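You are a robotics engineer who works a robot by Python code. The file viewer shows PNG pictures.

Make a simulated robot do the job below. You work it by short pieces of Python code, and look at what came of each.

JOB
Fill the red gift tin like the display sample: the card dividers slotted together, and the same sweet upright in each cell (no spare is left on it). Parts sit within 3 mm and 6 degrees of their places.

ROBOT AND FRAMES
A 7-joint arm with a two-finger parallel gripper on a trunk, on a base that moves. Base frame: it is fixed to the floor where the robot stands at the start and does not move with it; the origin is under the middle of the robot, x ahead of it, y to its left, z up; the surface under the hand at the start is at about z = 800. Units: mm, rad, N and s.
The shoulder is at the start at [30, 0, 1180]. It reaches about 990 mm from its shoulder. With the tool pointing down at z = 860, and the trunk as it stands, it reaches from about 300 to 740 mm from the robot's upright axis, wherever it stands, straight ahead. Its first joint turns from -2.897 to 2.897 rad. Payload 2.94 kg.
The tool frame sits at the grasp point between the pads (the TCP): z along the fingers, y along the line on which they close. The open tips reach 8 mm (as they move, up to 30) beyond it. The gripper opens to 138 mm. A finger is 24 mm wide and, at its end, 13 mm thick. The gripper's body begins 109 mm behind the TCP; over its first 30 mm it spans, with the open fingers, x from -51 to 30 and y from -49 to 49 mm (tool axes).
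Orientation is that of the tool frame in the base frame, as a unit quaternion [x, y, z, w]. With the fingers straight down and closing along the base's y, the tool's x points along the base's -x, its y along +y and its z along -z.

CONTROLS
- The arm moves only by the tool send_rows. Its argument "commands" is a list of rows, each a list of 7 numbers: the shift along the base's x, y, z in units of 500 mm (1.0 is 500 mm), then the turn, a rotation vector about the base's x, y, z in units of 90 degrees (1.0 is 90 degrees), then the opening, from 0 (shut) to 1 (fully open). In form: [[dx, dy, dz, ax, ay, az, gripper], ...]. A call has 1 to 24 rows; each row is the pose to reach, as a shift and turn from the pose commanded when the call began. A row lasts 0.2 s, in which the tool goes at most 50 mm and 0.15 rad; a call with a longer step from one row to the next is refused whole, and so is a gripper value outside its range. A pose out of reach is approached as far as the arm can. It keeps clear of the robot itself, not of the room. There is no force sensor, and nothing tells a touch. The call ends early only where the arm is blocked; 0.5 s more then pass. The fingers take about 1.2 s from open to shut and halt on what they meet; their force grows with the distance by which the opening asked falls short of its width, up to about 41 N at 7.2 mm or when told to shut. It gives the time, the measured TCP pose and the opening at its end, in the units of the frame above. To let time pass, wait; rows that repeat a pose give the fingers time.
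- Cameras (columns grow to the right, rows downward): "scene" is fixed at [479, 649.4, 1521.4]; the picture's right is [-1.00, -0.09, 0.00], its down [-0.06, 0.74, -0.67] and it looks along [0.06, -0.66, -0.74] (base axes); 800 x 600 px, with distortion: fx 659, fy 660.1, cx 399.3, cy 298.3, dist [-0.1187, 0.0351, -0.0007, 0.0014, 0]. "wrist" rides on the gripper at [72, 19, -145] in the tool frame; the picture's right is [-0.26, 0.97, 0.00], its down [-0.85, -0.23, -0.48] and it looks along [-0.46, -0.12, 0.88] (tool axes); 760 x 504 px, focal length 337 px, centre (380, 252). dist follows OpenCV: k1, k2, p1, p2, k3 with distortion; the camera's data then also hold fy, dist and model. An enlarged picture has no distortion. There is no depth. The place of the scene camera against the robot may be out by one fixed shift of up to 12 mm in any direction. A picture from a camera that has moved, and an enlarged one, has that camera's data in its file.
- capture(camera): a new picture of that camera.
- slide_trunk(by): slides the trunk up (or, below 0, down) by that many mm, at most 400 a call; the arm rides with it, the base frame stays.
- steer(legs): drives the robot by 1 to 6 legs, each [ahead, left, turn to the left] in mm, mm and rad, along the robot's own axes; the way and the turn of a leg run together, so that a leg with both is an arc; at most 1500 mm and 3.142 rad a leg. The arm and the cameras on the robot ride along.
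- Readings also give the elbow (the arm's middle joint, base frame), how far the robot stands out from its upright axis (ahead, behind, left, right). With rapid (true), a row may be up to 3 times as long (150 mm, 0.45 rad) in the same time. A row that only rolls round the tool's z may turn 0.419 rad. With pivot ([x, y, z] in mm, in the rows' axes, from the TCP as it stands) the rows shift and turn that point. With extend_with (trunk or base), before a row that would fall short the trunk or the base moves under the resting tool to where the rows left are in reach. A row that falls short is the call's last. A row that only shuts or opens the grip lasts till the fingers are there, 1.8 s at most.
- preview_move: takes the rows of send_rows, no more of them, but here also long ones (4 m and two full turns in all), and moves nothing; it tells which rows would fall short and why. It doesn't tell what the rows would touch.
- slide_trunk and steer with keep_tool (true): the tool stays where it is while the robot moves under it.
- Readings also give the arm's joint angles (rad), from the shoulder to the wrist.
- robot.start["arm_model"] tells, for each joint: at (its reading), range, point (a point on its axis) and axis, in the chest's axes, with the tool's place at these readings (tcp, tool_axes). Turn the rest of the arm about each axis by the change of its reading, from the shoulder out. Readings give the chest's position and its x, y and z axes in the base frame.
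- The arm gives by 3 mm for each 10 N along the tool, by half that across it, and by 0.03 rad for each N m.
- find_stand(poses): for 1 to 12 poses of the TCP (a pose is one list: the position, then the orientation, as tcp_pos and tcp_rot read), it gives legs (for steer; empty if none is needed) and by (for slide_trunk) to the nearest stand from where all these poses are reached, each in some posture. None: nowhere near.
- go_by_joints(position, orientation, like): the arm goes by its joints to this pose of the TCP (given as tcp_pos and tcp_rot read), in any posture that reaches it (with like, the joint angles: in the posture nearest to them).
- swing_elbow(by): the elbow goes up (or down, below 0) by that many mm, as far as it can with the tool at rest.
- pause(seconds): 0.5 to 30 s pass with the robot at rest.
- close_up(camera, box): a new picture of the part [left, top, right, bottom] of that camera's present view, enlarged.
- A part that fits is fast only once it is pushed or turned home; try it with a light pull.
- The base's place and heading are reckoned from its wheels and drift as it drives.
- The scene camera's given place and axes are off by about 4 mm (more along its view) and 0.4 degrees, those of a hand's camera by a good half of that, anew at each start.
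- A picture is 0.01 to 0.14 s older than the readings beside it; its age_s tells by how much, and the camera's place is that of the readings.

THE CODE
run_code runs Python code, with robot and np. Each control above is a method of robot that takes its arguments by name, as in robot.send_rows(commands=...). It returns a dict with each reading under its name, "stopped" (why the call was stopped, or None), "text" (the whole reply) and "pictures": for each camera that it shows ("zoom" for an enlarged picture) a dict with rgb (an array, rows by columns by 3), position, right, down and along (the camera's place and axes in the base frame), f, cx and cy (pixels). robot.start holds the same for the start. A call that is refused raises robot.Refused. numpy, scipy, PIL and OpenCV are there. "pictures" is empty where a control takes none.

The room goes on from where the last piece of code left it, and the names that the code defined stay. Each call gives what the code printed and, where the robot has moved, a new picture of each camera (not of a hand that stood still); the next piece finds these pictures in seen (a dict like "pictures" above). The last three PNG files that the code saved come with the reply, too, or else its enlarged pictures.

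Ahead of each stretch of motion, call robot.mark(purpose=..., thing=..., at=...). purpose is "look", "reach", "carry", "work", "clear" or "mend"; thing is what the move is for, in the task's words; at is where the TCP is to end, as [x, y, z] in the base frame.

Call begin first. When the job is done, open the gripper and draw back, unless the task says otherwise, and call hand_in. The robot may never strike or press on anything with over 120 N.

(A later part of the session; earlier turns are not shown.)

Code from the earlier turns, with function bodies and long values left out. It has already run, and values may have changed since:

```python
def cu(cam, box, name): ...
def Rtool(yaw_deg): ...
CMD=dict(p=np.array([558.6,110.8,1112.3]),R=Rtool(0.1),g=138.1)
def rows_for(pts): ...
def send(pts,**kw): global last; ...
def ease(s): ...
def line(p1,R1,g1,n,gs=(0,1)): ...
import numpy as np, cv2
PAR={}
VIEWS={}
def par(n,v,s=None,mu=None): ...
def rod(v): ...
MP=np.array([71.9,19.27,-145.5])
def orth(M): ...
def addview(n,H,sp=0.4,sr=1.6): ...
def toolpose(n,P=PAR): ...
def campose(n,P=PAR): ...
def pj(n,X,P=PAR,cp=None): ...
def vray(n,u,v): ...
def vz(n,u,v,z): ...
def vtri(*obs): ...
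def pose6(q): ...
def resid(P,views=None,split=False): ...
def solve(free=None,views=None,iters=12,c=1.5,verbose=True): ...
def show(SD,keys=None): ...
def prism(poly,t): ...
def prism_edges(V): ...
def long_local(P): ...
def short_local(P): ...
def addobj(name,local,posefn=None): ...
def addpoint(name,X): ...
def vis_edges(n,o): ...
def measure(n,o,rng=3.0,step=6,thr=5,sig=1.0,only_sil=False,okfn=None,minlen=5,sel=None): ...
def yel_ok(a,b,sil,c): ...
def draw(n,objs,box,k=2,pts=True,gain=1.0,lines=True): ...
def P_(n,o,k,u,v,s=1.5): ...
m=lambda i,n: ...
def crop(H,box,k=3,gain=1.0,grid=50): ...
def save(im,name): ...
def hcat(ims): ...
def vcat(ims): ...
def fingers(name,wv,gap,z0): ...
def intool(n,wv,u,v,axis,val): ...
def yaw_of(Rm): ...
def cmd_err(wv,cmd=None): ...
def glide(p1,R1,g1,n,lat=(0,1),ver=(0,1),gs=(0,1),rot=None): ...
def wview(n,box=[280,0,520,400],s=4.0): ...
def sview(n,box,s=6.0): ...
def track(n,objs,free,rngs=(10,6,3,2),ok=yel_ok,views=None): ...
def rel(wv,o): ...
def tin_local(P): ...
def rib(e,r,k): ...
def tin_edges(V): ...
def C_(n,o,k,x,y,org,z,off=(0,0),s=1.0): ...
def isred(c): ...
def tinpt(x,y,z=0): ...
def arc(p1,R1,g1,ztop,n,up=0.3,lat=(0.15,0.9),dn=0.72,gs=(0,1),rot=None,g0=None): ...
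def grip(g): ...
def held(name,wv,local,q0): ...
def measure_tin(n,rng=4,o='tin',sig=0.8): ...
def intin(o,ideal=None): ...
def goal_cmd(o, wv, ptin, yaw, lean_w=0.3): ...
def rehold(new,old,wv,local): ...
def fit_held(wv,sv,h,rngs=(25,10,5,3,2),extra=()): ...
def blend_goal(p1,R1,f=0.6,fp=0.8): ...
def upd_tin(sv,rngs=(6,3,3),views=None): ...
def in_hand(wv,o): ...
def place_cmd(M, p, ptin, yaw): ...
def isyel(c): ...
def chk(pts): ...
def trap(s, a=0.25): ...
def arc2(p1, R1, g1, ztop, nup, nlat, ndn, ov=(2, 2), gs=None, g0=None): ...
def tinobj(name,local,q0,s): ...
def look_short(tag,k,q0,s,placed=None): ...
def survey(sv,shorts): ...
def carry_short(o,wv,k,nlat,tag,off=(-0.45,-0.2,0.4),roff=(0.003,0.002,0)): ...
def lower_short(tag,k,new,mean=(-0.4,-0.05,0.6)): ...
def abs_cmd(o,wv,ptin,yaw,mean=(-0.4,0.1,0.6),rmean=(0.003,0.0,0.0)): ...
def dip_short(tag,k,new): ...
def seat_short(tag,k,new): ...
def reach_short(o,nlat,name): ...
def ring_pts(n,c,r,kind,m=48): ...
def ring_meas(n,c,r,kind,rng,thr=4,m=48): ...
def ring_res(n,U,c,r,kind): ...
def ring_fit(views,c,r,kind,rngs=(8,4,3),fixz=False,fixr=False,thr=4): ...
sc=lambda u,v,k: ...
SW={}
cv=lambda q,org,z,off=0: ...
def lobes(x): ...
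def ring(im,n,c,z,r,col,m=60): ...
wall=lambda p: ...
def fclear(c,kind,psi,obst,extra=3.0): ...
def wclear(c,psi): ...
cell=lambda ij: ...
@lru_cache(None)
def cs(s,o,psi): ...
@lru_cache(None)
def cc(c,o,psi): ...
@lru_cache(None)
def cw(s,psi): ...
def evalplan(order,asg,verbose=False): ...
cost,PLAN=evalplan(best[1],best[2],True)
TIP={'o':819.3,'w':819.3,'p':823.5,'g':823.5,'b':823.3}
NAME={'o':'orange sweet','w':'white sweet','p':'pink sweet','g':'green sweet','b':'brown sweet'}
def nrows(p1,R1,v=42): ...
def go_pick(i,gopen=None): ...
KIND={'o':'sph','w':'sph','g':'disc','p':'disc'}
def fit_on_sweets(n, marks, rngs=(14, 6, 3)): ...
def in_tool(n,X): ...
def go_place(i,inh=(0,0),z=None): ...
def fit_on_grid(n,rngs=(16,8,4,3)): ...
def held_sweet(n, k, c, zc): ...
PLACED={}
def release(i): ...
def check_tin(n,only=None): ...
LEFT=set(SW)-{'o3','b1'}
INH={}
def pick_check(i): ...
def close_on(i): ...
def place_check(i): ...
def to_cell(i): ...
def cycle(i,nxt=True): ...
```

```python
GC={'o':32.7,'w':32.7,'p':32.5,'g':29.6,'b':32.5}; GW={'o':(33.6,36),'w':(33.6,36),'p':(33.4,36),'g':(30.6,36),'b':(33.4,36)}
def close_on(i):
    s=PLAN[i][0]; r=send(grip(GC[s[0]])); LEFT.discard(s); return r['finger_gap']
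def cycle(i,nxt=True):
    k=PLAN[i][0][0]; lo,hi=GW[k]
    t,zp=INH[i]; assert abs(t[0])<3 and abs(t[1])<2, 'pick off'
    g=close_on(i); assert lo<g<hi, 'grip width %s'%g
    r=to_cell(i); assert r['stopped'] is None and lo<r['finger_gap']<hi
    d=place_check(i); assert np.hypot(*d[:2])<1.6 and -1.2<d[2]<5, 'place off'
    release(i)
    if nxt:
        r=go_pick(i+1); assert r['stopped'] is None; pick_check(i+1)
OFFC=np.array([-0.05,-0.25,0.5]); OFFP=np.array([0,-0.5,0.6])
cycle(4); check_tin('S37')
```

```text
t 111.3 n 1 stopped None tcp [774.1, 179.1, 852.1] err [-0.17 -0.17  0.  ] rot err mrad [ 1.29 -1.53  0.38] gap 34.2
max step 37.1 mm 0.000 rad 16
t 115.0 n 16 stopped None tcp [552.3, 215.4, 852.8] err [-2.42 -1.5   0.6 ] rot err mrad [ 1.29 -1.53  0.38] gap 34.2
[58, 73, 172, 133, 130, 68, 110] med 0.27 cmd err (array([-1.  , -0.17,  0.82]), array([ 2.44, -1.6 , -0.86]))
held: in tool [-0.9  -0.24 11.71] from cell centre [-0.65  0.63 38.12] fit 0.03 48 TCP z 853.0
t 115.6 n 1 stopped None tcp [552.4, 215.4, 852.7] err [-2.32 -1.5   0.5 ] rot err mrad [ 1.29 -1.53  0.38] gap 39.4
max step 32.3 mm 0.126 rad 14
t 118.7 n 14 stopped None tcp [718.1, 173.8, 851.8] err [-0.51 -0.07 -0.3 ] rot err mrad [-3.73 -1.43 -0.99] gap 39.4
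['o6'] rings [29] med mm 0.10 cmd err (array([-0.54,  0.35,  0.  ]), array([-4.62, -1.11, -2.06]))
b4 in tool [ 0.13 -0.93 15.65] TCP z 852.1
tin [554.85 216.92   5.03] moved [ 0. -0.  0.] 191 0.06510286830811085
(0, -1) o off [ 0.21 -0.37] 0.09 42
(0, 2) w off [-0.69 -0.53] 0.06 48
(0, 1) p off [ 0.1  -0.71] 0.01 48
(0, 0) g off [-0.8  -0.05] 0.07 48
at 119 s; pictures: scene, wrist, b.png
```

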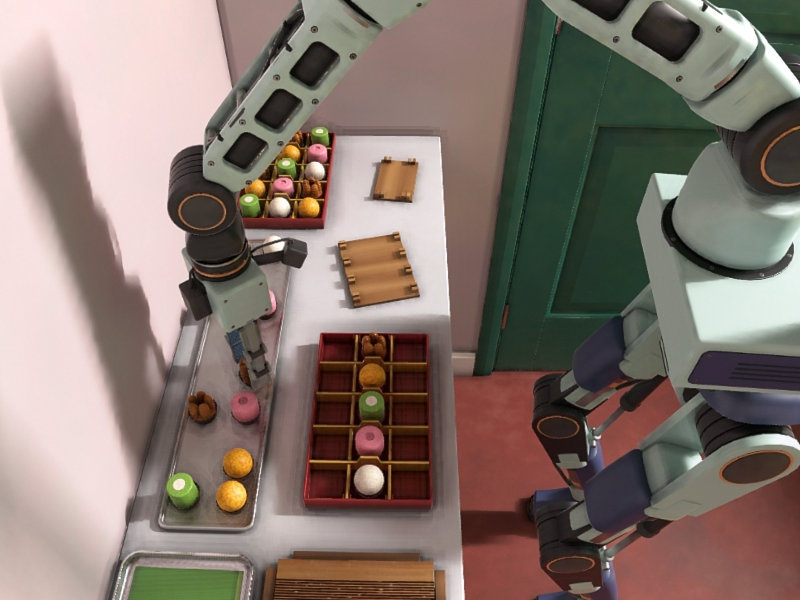

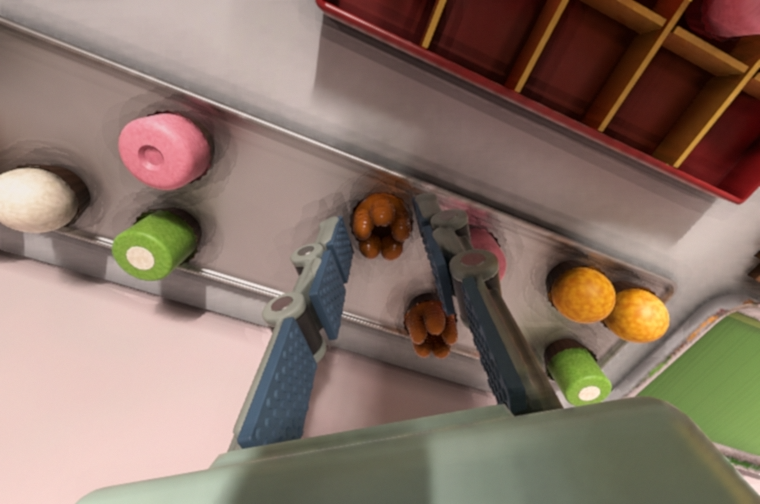

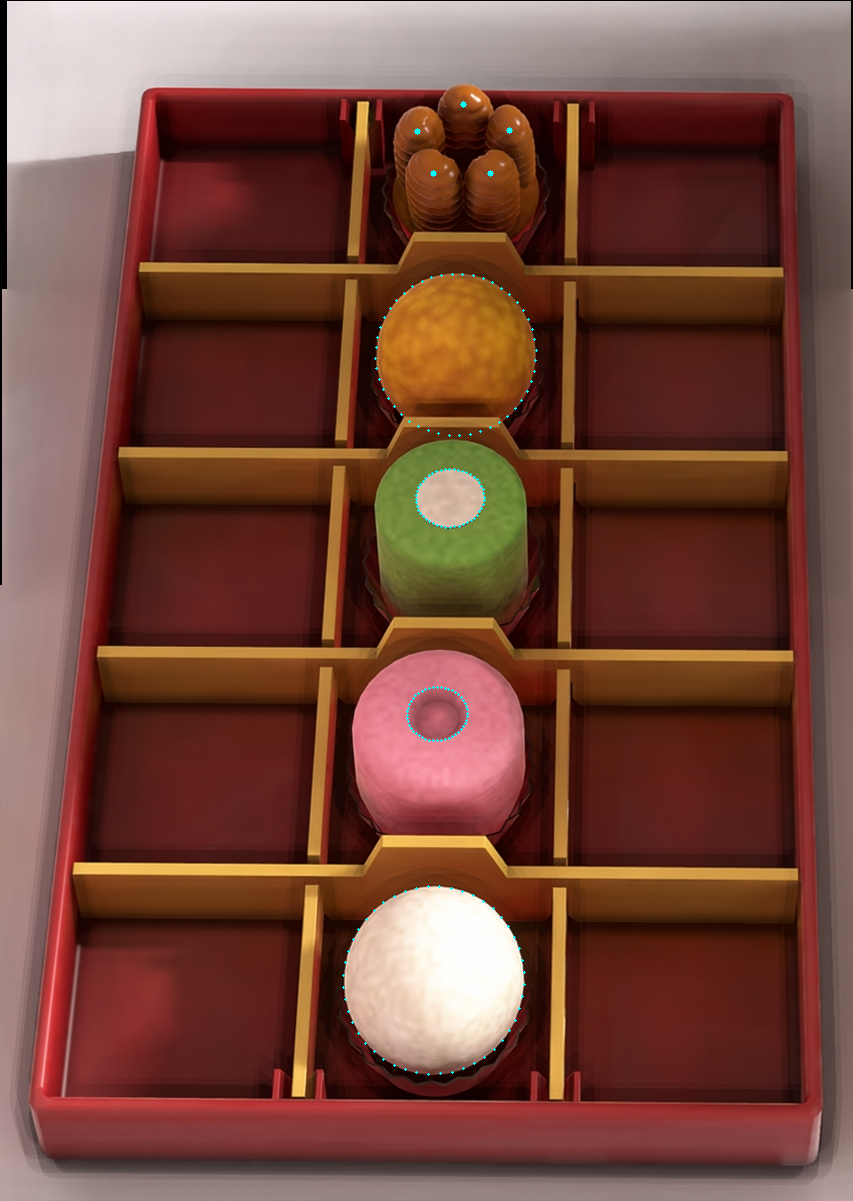

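```python
GC['g']=32.4; GW['g']=(33.2,36)
def release(i):
    s,c,a,b=PLAN[i]; k=s[0]
    robot.mark(purpose='clear',thing=NAME[k],at=[float(x) for x in CMD['p']+[0,0,30]])
    r=send(grip(40.4)); PLACED[c]=k; return r
def pick_check(i):
    s,c,a,b=PLAN[i]; n='Wp%d'%i; wview(n,[90,30,690,400],3.0)
    H=VIEWS[n]['H']; ms=[]
    finger=[np.array([(322,205),(352,205),(352,300),(305,450),(225,450),(255,290),(283,240)]),np.array([(410,190),(475,200),(510,260),(565,410),(490,410),(435,310)])]
    for o in LEFT:
        if o[0]=='b': continue
        C_,p_=campose(n); Y=(SW[o][:3]-p_)@C_; u,v=380+337.1*Y[0]/Y[2],252+337.1*Y[1]/Y[2]; m_=337.1*SW[o][3]/Y[2]*0.6
        if not(100<u<680 and 40<v<392): continue
        if o!=s and max(cv2.pointPolygonTest(f.astype(np.float32),(float(u),float(v)),True) for f in finger)>-m_: continue
        ms.append(o)
    print(ms,end=' ')
    if ms: fit_on_sweets(n,[(SW[o],KIND[o[0]]) for o in ms],rngs=(10,5,2.5))
    t=in_tool(n,SW[s]); print(s,'in tool',t,'TCP z %.1f'%toolpose(n)[1][2]); INH[i]=(t,toolpose(n)[1][2])
    return t
pick_check(5)
OFFC=np.array([-0.3,-0.15,0.55]); OFFP=np.array([-0.1,-0.3,0.4])
cycle(5); cycle(6); check_tin('S38')
```

```text
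['o7', 'p2', 'g2', 'o6'] rings [38, 43, 48, 45] med mm 0.06 cmd err (array([-0.69, -0.32,  0.3 ]), array([-5.19, -0.01, -2.17]))
b4 in tool [-0.45 -0.53 15.95] TCP z 852.4
t 119.3 n 1 stopped None tcp [718.0, 174.0, 852.1] err [-0.61  0.13  0.  ] rot err mrad [ 0.    0.   -0.99] gap 35.4
max step 27.8 mm 0.000 rad 14
t 122.4 n 14 stopped None tcp [602.6, 219.7, 853.2] err [-0.39 -1.48  1.05] rot err mrad [-3.3   3.02 -0.99] gap 35.4
[46, 116, 192, 88, 106, 107, 99] med 0.29 cmd err (array([-0.3 ,  0.19,  0.68]), array([ 2.9 ,  3.75, -0.42]))
brown base from cell [-0.14  0.5   0.43] TCP z 852.8
t 123.0 n 1 stopped None tcp [602.8, 219.8, 853.3] err [-0.19 -1.38  1.15] rot err mrad [-0.72  1.87 -0.99] gap 40.5
max step 37.0 mm 0.000 rad 13
t 125.9 n 13 stopped None tcp [768.2, 236.9, 852.0] err [-0.64  0.33 -0.3 ] rot err mrad [-2.58  1.15 -0.99] gap 40.5
['g7', 'o7', 'p5', 'o6'] rings [48, 46, 48, 48] med mm 0.07 cmd err (array([-0.78, -0.63,  0.64]), array([-1.41,  1.86, -2.12]))
b5 in tool [-0.76 -0.21 16.55] TCP z 852.9
t 126.5 n 1 stopped None tcp [768.2, 236.9, 852.2] err [-0.64  0.33 -0.1 ] rot err mrad [-0.    0.    0.88] gap 35.2
max step 35.7 mm 0.000 rad 18
t 130.6 n 18 stopped None tcp [502.9, 260.6, 852.0] err [ 0.88 -0.13 -0.49] rot err mrad [-0.72  1.87  0.88] gap 35.2
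[43, 104, 70, 0, 120, 44, 76] med 0.27 cmd err (array([ 0.43, -0.15,  0.72]), array([2.9 , 1.81, 1.88]))
brown base from cell [0.65 0.09 0.27] TCP z 853.2
t 131.1 n 1 stopped None tcp [502.9, 260.5, 852.0] err [ 0.88 -0.23 -0.49] rot err mrad [-0.72  1.87  0.88] gap 40.1
max step 40.3 mm 0.021 rad 16
t 134.8 n 16 stopped None tcp [756.9, 352.0, 853.5] err [-1.22 -0.17  1.  ] rot err mrad [-2.66  0.97 -0.86] gap 40.1
['g7', 'o7', 'o6'] rings [48, 48, 48] med mm 0.05 cmd err (array([-0.42, -0.12,  1.52]), array([-3.31,  1.47, -4.08]))
g7 in tool [-0.12 -0.35 12.5 ] TCP z 854.0
tin [554.85 216.91   5.03] moved [-0. -0.  0.] 188 0.0652649111047931
(0, -1) o off [ 0.2  -0.36] 0.08 42
(0, 2) w off [-0.68 -0.52] 0.06 48
(0, 1) p off [ 0.1  -0.71] 0.02 48
(0, 0) g off [-0.8  -0.04] 0.07 48
at 135 s; pictures: scene, wrist, b.png
```

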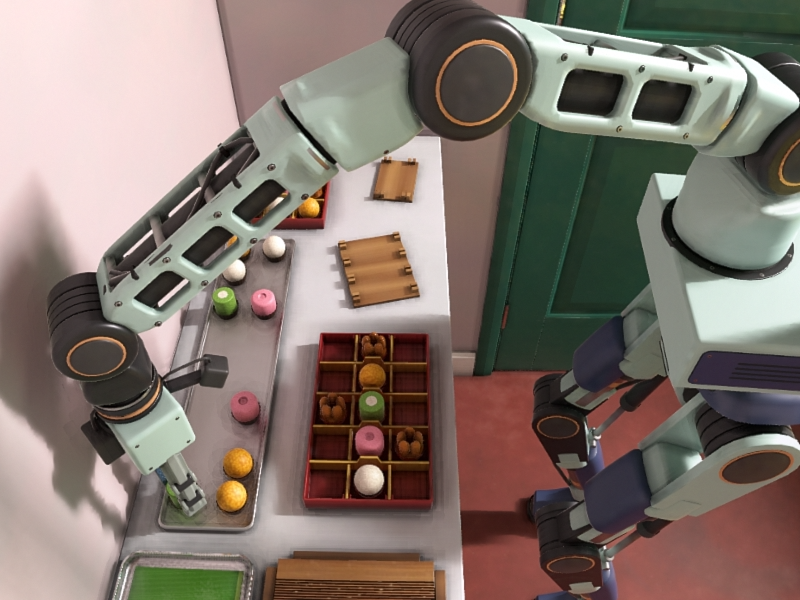

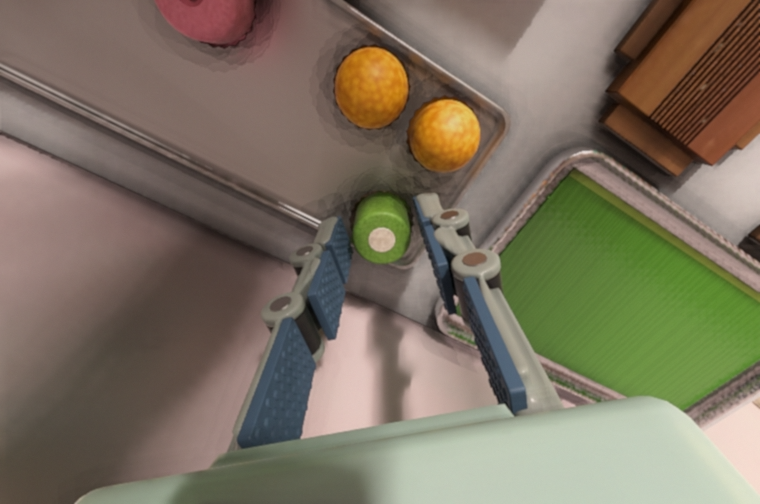

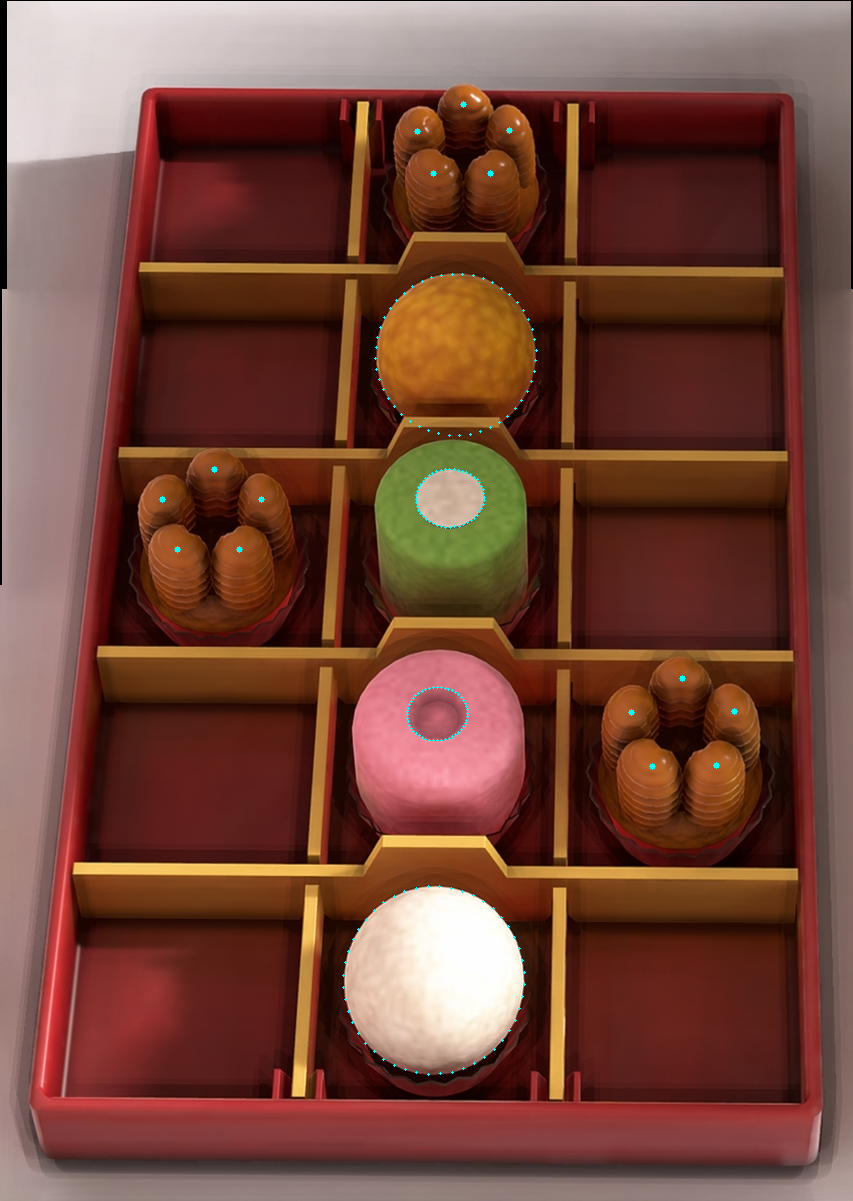

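```python
OFFP=np.array([-0.4,-0.3,1.0]); OFFC=np.array([-0.1,-0.1,0.65])
cycle(7); cycle(8); check_tin('S39')
```

```text
t 135.3 n 1 stopped None tcp [756.8, 352.0, 853.3] err [-1.32 -0.17  0.8 ] rot err mrad [-2.66  0.97 -0.86] gap 33.9
max step 37.1 mm 0.000 rad 14
t 138.5 n 14 stopped None tcp [593.2, 318.3, 853.5] err [-1.34  0.48  0.03] rot err mrad [-2.66  0.97 -0.86] gap 33.9
[48, 115, 121, 0, 1, 80, 98] med 0.29 cmd err (array([-0.04, -0.48,  0.01]), array([ 4.2 , -4.93, -3.66]))
held: in tool [-0.35 -0.14 12.61] from cell centre [ 0.28 -0.19 37.66] fit 0.03 48 TCP z 853.5
t 139.0 n 1 stopped None tcp [593.2, 318.3, 853.4] err [-1.34  0.48 -0.07] rot err mrad [-2.66  0.97 -0.86] gap 40.7
max step 24.7 mm 0.039 rad 13
t 141.9 n 13 stopped None tcp [700.9, 350.8, 848.1] err [0.11 0.13 0.4 ] rot err mrad [ 0.73  2.73 -2.71] gap 40.7
['o7', 'p5', 'o6'] rings [48, 48, 48] med mm 0.05 cmd err (array([-0.15, -0.21,  0.9 ]), array([ 0.11,  4.27, -3.42]))
o7 in tool [ 0.15  0.08 26.05] TCP z 848.6
t 142.8 n 1 stopped None tcp [700.8, 350.8, 848.2] err [0.01 0.13 0.5 ] rot err mrad [ 0.73  2.73 -2.71] gap 36.6
Traceback (most recent call last):
  File "code64", line 3, in <module>
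    cycle(7); cycle(8); check_tin('S39')
              ~~~~~^^^
  File "code62", line 8, in cycle
    g=close_on(i); assert lo<g<hi, 'grip width %s'%g
                          ^^^^^^^
AssertionError: grip width 36.6
at 143 s; pictures: scene, wrist, 851_zoom.png, 852_zoom.png, 853_zoom.png
```

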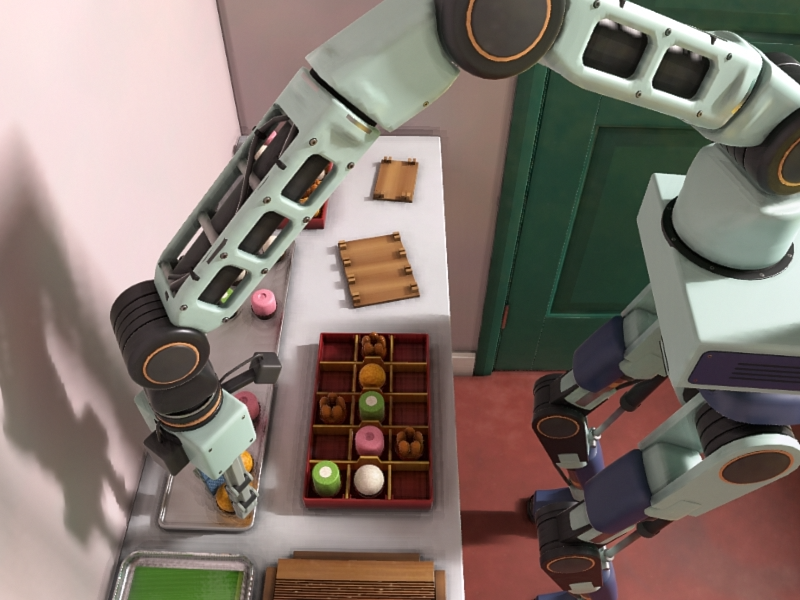

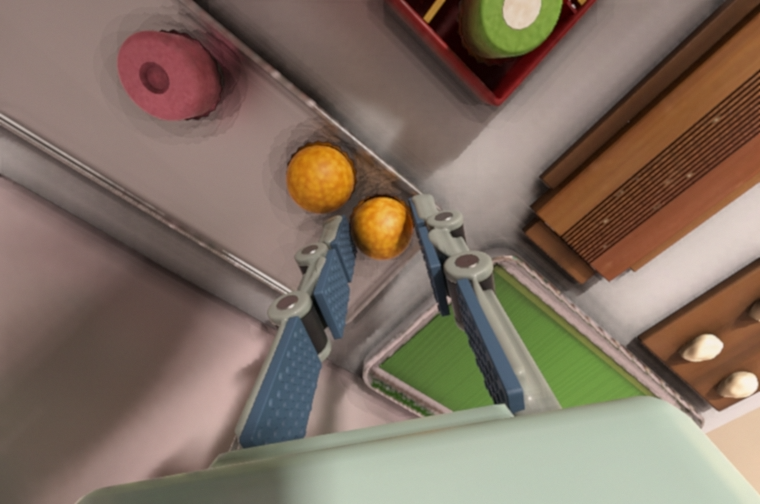

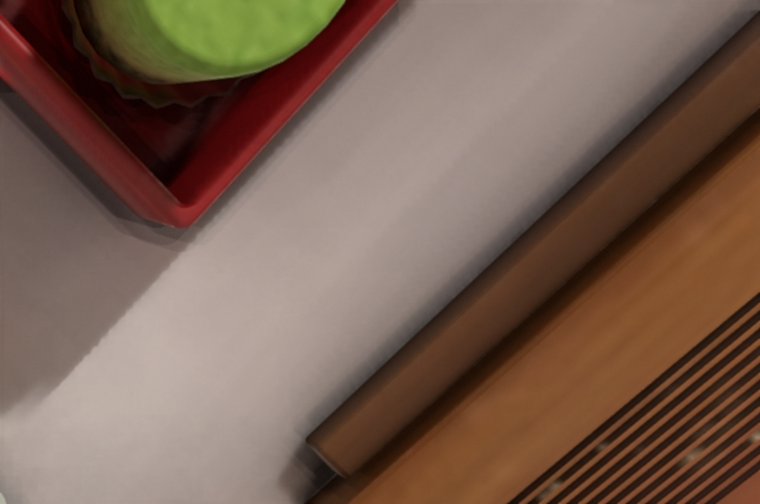

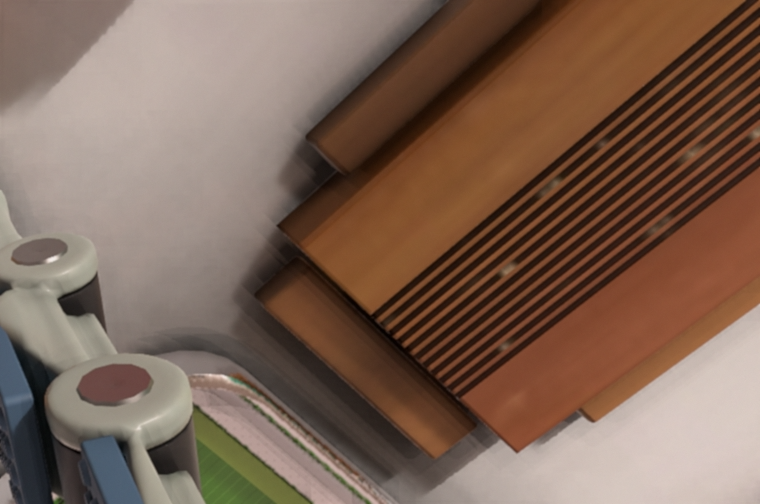

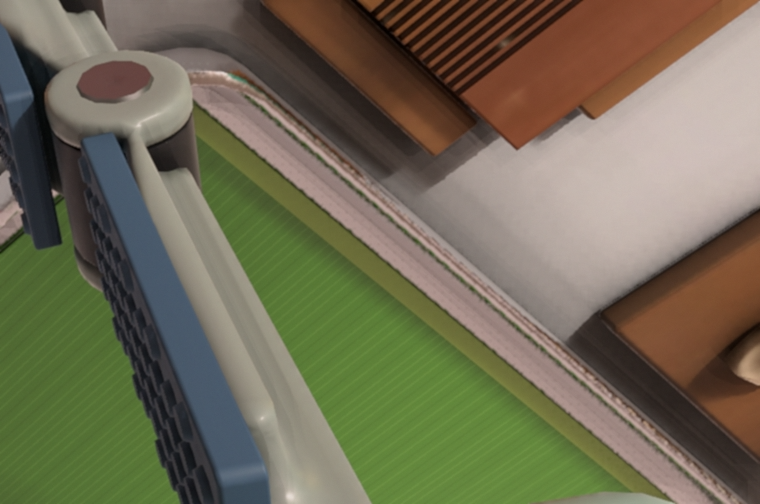

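```python
H=wview('Wx',[290,150,480,310],5.0)
for uv in []: pass
zs_=robot.close_up(camera='scene',box=[190,450,280,530])['pictures']['zoom']
save(crop(H,[0,0,950,800],1.3,1.3,grid=0),'a.png'); save(zs_['rgb'],'b.png')
x,e,m_=ring_fit(['Wx'],SW['o7'][:3],17.32,'sph',rngs=(10,5,3),fixr=True); print(in_tool('Wx',x),e)
```

```text
[-0.4  -0.19 26.78] 0.059483765050263315
at 143 s; pictures: a.png, b.png
```

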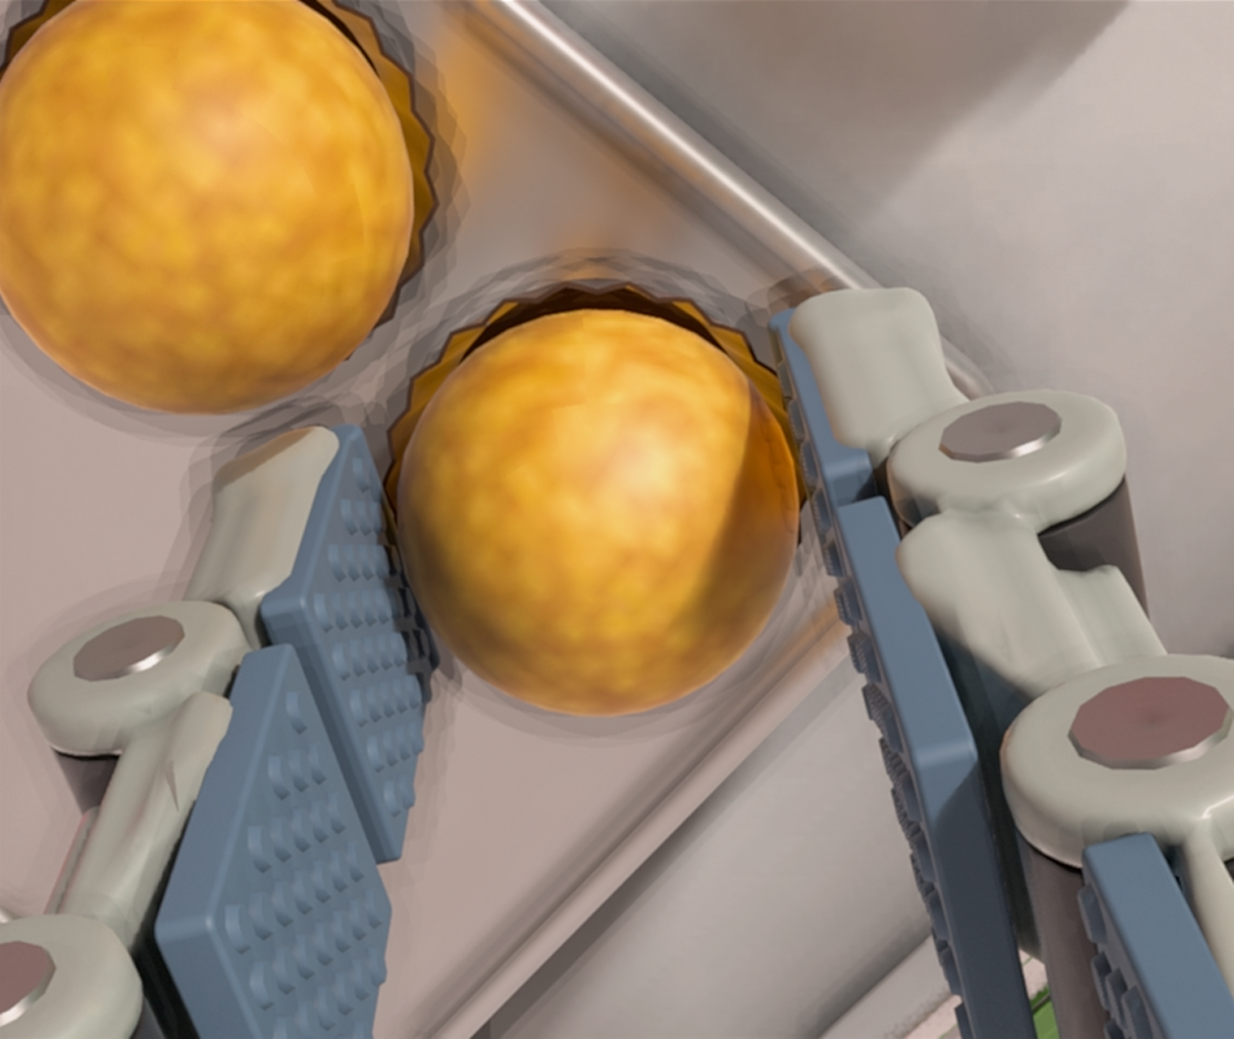

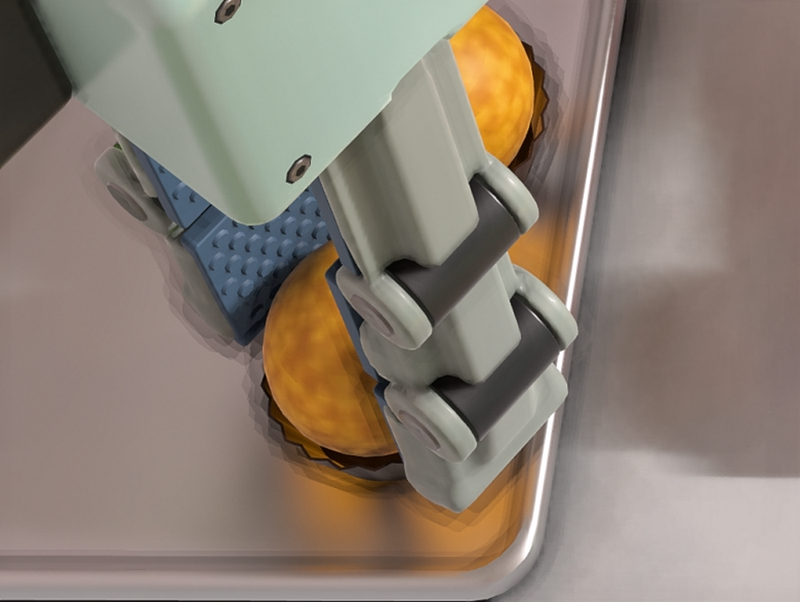

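```python
TIP['o']=TIP['w']=820.0; GW['o']=GW['w']=(33.6,37.3)
def finish(i,nxt=True):
    lo,hi=GW[PLAN[i][0][0]]
    r=to_cell(i); assert r['stopped'] is None and lo<r['finger_gap']<hi
    d=place_check(i); assert np.hypot(*d[:2])<1.6 and -1.2<d[2]<5, 'place off'
    release(i)
    if nxt:
        r=go_pick(i+1); assert r['stopped'] is None; pick_check(i+1)
INH[8]=(np.array([-0.2,0,26.4]),848.8)
finish(8); check_tin('S39')
```

```text
max step 34.5 mm 0.029 rad 16
t 146.3 n 16 stopped None tcp [498.0, 309.5, 851.6] err [-0.    0.23 -0.45] rot err mrad [ 3.5  -2.78  0.95] gap 36.6
[52, 92, 41, 0, 0, 111, 40] med 0.19 cmd err (array([-0.  ,  0.15,  1.26]), array([4.54, 0.34, 1.56]))
held: in tool [ 0.08 -0.12 25.7 ] from cell centre [-0.06  0.15 24.4 ] fit 0.05 46 TCP z 853.3
t 146.9 n 1 stopped None tcp [498.1, 309.1, 851.7] err [ 0.1  -0.17 -0.35] rot err mrad [ 3.5  -2.78  0.95] gap 40.6
max step 39.2 mm 0.000 rad 14
t 150.0 n 14 stopped None tcp [703.3, 307.9, 849.0] err [-0.45 -0.6   0.6 ] rot err mrad [ 3.5  -2.78  0.95] gap 40.6
['p5', 'o6'] rings [48, 48] med mm 0.04 cmd err (array([-0.26, -0.38,  1.14]), array([ 2.94, -2.43, -0.  ]))
o6 in tool [ 0.13  0.16 26.99] TCP z 849.5
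tin [554.85 216.92   5.03] moved [ 0.  0. -0.] 190 0.06849497257051804
(0, -1) o off [ 0.21 -0.37] 0.09 42
(0, 2) w off [-0.68 -0.53] 0.06 48
(0, 1) p off [ 0.1  -0.71] 0.01 48
(0, 0) g off [-0.8  -0.05] 0.08 48
(1, 2) g off [-0.03 -0.13] 0.08 48
(-1, 2) o off [ 0.09 -0.19] 0.08 48
at 150 s; pictures: scene, wrist, b.png
```

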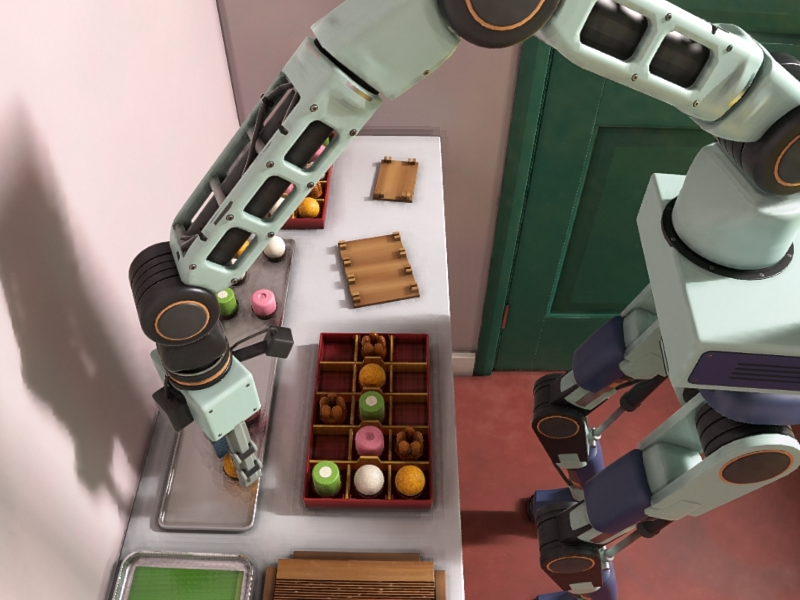

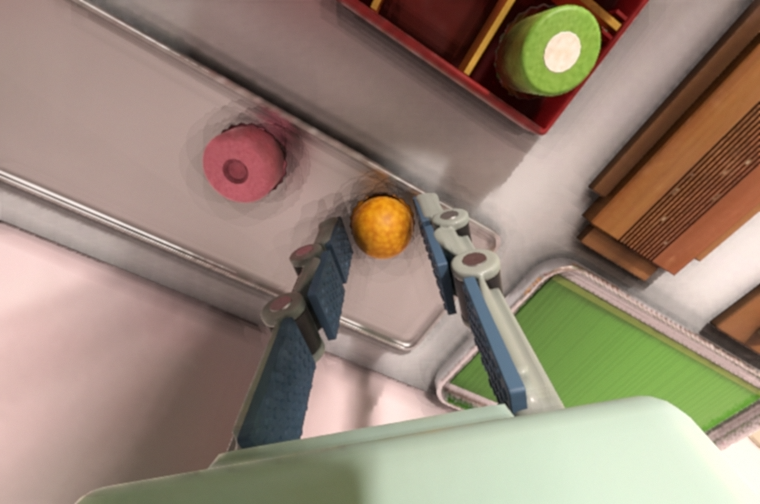

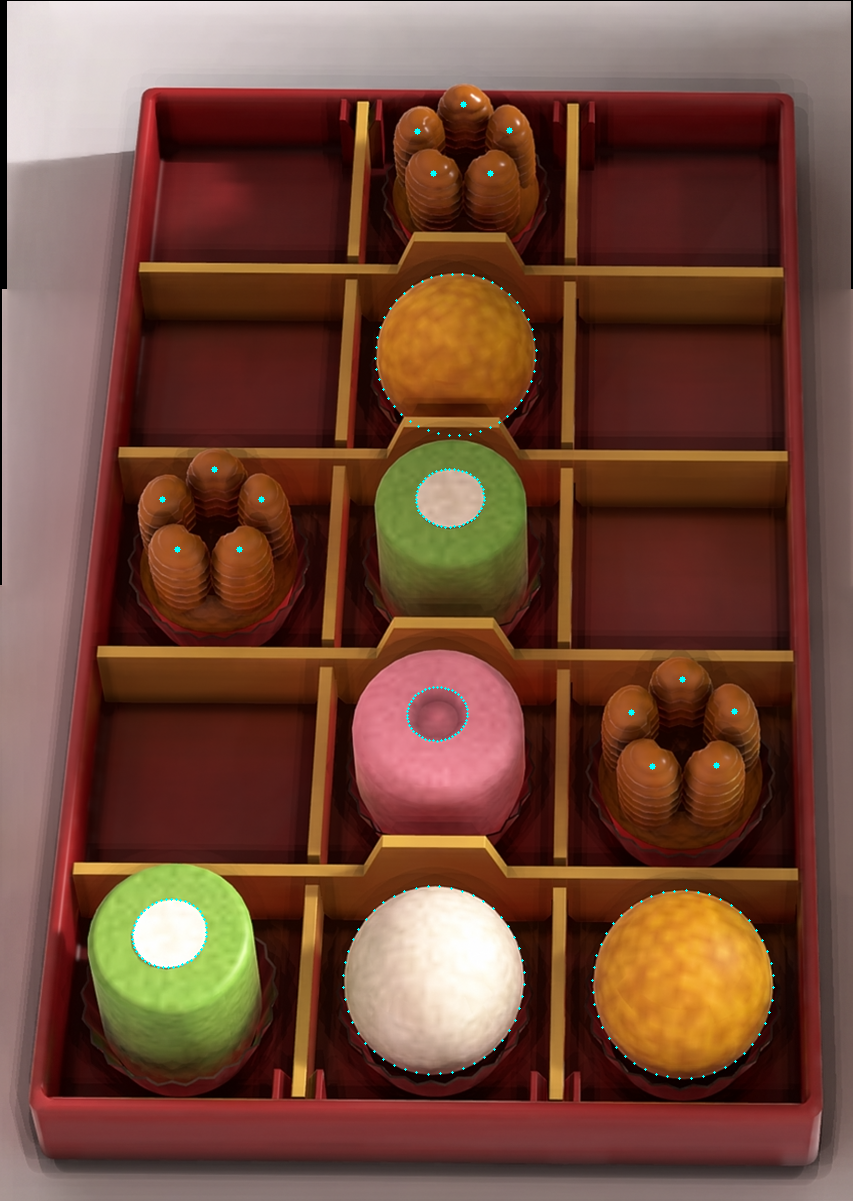

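```python
for k in 'pgb': GW[k]=(33.2,37.3)
OFFP=np.array([-0.3,-0.3,0.8]); OFFC=np.array([-0.1,-0.05,0.7])
cycle(9); cycle(10); check_tin('S40')
```

```text
t 150.6 n 1 stopped None tcp [703.1, 307.8, 848.7] err [-0.65 -0.7   0.3 ] rot err mrad [ 3.5  -2.78  0.95] gap 34.7
max step 24.8 mm 0.000 rad 14
t 153.7 n 14 stopped None tcp [597.7, 268.8, 852.4] err [-1.25 -0.92  0.4 ] rot err mrad [ 2.66 -0.97  0.95] gap 34.7
[59, 164, 135, 3, 81, 94, 126] med 0.28 cmd err (array([-0.7 , -0.9 ,  0.73]), array([ 7.52, -2.86, -0.27]))
held: in tool [-0.02 -0.14 26.34] from cell centre [-0.44 -0.52 23.19] fit 0.05 48 TCP z 852.7
t 154.3 n 1 stopped None tcp [597.9, 268.8, 852.5] err [-1.05 -0.92  0.5 ] rot err mrad [ 2.66 -0.97  0.95] gap 40.1
max step 26.8 mm 0.000 rad 13
t 157.2 n 13 stopped None tcp [711.9, 231.1, 852.7] err [-1.54 -0.37  0.6 ] rot err mrad [ 3.5  -2.78  0.95] gap 40.1
['p5'] rings [48] med mm 0.02 cmd err (array([-0.49, -0.27,  0.37]), array([ 2.04, -1.96,  0.19]))
p5 in tool [-0.06 -0.16 14.38] TCP z 852.5
t 157.8 n 1 stopped None tcp [711.9, 231.0, 853.0] err [-1.54 -0.47  0.9 ] rot err mrad [ 3.5  -2.78  0.95] gap 34.9
max step 35.6 mm 0.000 rad 16
t 161.3 n 16 stopped None tcp [511.2, 164.8, 852.2] err [0.38 0.2  0.2 ] rot err mrad [ 2.66 -0.97  0.95] gap 34.9
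[78, 168, 86, 39, 81, 65, 35] med 0.39 cmd err (array([-0.02, -0.31,  0.6 ]), array([2.47, 0.84, 1.19]))
held: in tool [-0.24 -0.16 14.92] from cell centre [ 0.22 -0.14 34.49] fit 0.01 48 TCP z 852.6
t 161.8 n 1 stopped None tcp [511.2, 164.8, 852.5] err [0.38 0.2  0.5 ] rot err mrad [ 2.66 -0.97  0.95] gap 40.0
max step 40.6 mm 0.000 rad 15
t 165.2 n 15 stopped None tcp [729.4, 56.8, 853.9] err [-0.5  -1.36  1.8 ] rot err mrad [ 2.66 -0.97  0.95] gap 40.0
['o0', 'w0', 'p2', 'w1'] rings [48, 48, 43, 47] med mm 0.09 cmd err (array([-0.36, -0.27,  0.61]), array([ 2.01, -0.26,  0.2 ]))
p2 in tool [ 0.01 -0.09 14.78] TCP z 852.7
tin [554.85 216.92   5.03] moved [0.   0.01 0.  ] 192 0.06921951637941351
(0, -1) o off [ 0.2  -0.37] 0.09 42
(0, 2) w off [-0.68 -0.53] 0.06 48
(0, 1) p off [ 0.1  -0.72] 0.02 48
(0, 0) g off [-0.8  -0.05] 0.07 48
(1, 2) g off [-0.03 -0.14] 0.08 48
(-1, 2) o off [ 0.09 -0.19] 0.08 48
(1, 1) o off [-0.45 -0.47] 0.09 48
(-1, -1) p off [-0.17 -0.35] 0.01 48
at 165 s; pictures: scene, wrist, b.png
```

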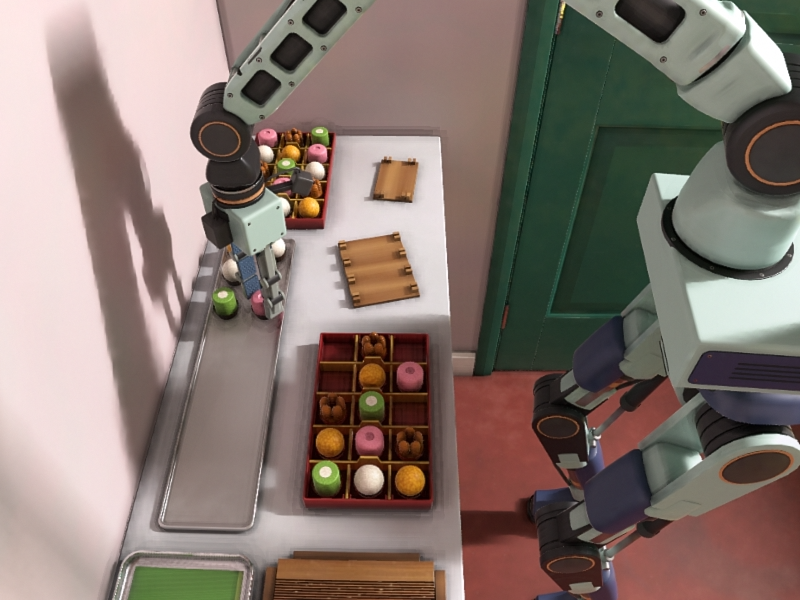

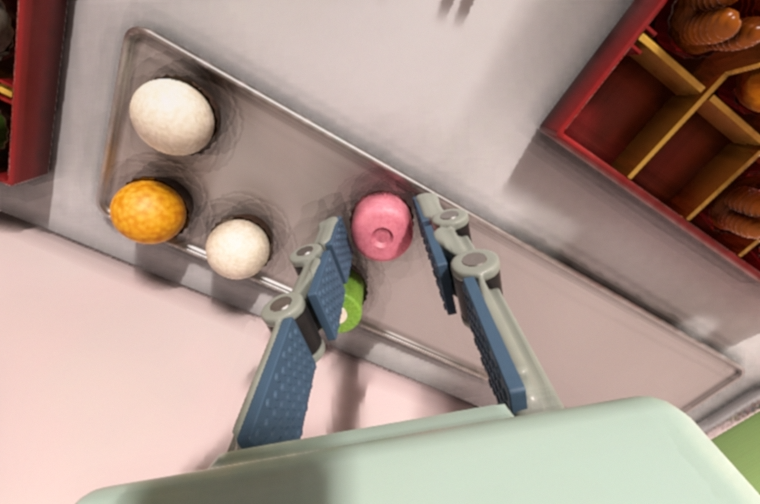

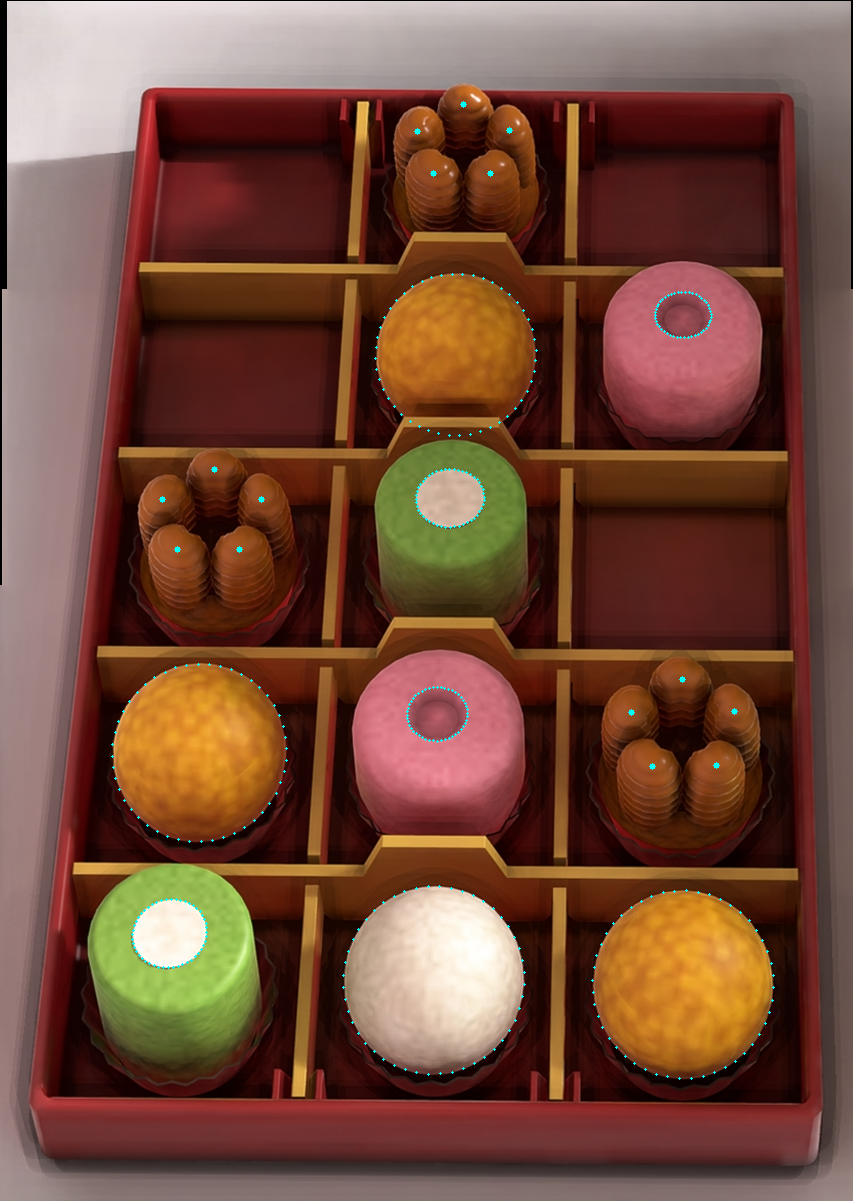

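```python
OFFP=np.array([-0.2,-0.3,0.7]); OFFC=np.array([-0.2,-0.2,0.6])
cycle(11); cycle(12); check_tin('S41',only=[(1,-2),(1,-1),(0,-1),(0,-2),(1,0)])
```

```text
t 165.8 n 1 stopped None tcp [729.4, 56.8, 853.8] err [-0.5  -1.36  1.7 ] rot err mrad [ 2.66 -0.97  0.95] gap 34.8
max step 30.2 mm 0.000 rad 14
t 169.0 n 14 stopped None tcp [611.3, 124.6, 852.7] err [-0.41 -0.45  0.49] rot err mrad [ 2.66 -0.97  0.95] gap 34.8
[28, 153, 106, 123, 91, 33, 15] med 0.26 cmd err (array([0.09, 0.64, 0.56]), array([ 3.77, -1.47,  1.15]))
held: in tool [ 0.17 -0.08 14.17] from cell centre [ 0.26  0.77 35.41] fit 0.01 45 TCP z 852.8
t 169.6 n 1 stopped None tcp [611.4, 124.5, 852.7] err [-0.31 -0.55  0.49] rot err mrad [ 2.66 -0.97  0.95] gap 39.9
max step 41.8 mm 0.000 rad 14
t 172.7 n 14 stopped None tcp [790.0, -2.7, 849.8] err [-0.12 -0.35  1.1 ] rot err mrad [ 2.66 -0.97  0.95] gap 39.9
['o0', 'w0', 'w1'] rings [48, 48, 42] med mm 0.05 cmd err (array([ 0.05, -0.58,  1.4 ]), array([ 1.8 , 18.01, -0.69]))
w1 in tool [-0.34 -0.04 27.44] TCP z 850.1
t 173.3 n 1 stopped None tcp [790.1, -2.8, 850.1] err [-0.02 -0.45  1.4 ] rot err mrad [ 2.66 -0.97  0.95] gap 35.2
max step 37.5 mm 0.000 rad 17
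t 177.0 n 17 stopped None tcp [606.2, 171.8, 853.2] err [-1.04 -1.23  1.1 ] rot err mrad [1.81 0.84 2.76] gap 35.2
[57, 136, 148, 89, 121, 89, 56] med 0.27 cmd err (array([ 0.36, -0.29,  0.68]), array([ 1.87, -0.41,  0.35]))
held: in tool [-0.29 -0.17 27.32] from cell centre [ 0.58 -0.17 22.26] fit 0.06 47 TCP z 852.8
t 177.5 n 1 stopped None tcp [606.1, 171.8, 853.4] err [-1.14 -1.23  1.3 ] rot err mrad [1.81 0.84 2.76] gap 40.7
max step 39.8 mm 0.000 rad 14
t 180.8 n 14 stopped None tcp [784.8, 63.4, 852.6] err [-0.57  0.01  0.4 ] rot err mrad [1.81 0.84 2.76] gap 40.7
['o0', 'g2'] rings [45, 48] med mm 0.07 cmd err (array([-0.12, -0.73,  0.45]), array([2.42, 1.12, 0.08]))
g2 in tool [-0.26  0.31 11.24] TCP z 852.7
tin [554.85 216.91   5.02] moved [-0.   -0.01 -0.01] 187 0.05923801136658522
(0, -1) o off [ 0.21 -0.35] 0.08 42
(1, -2) p off [0.25 0.13] 0.03 47
(1, -1) w off [ 0.3  -0.19] 0.11 48
at 181 s; pictures: scene, wrist, b.png
```

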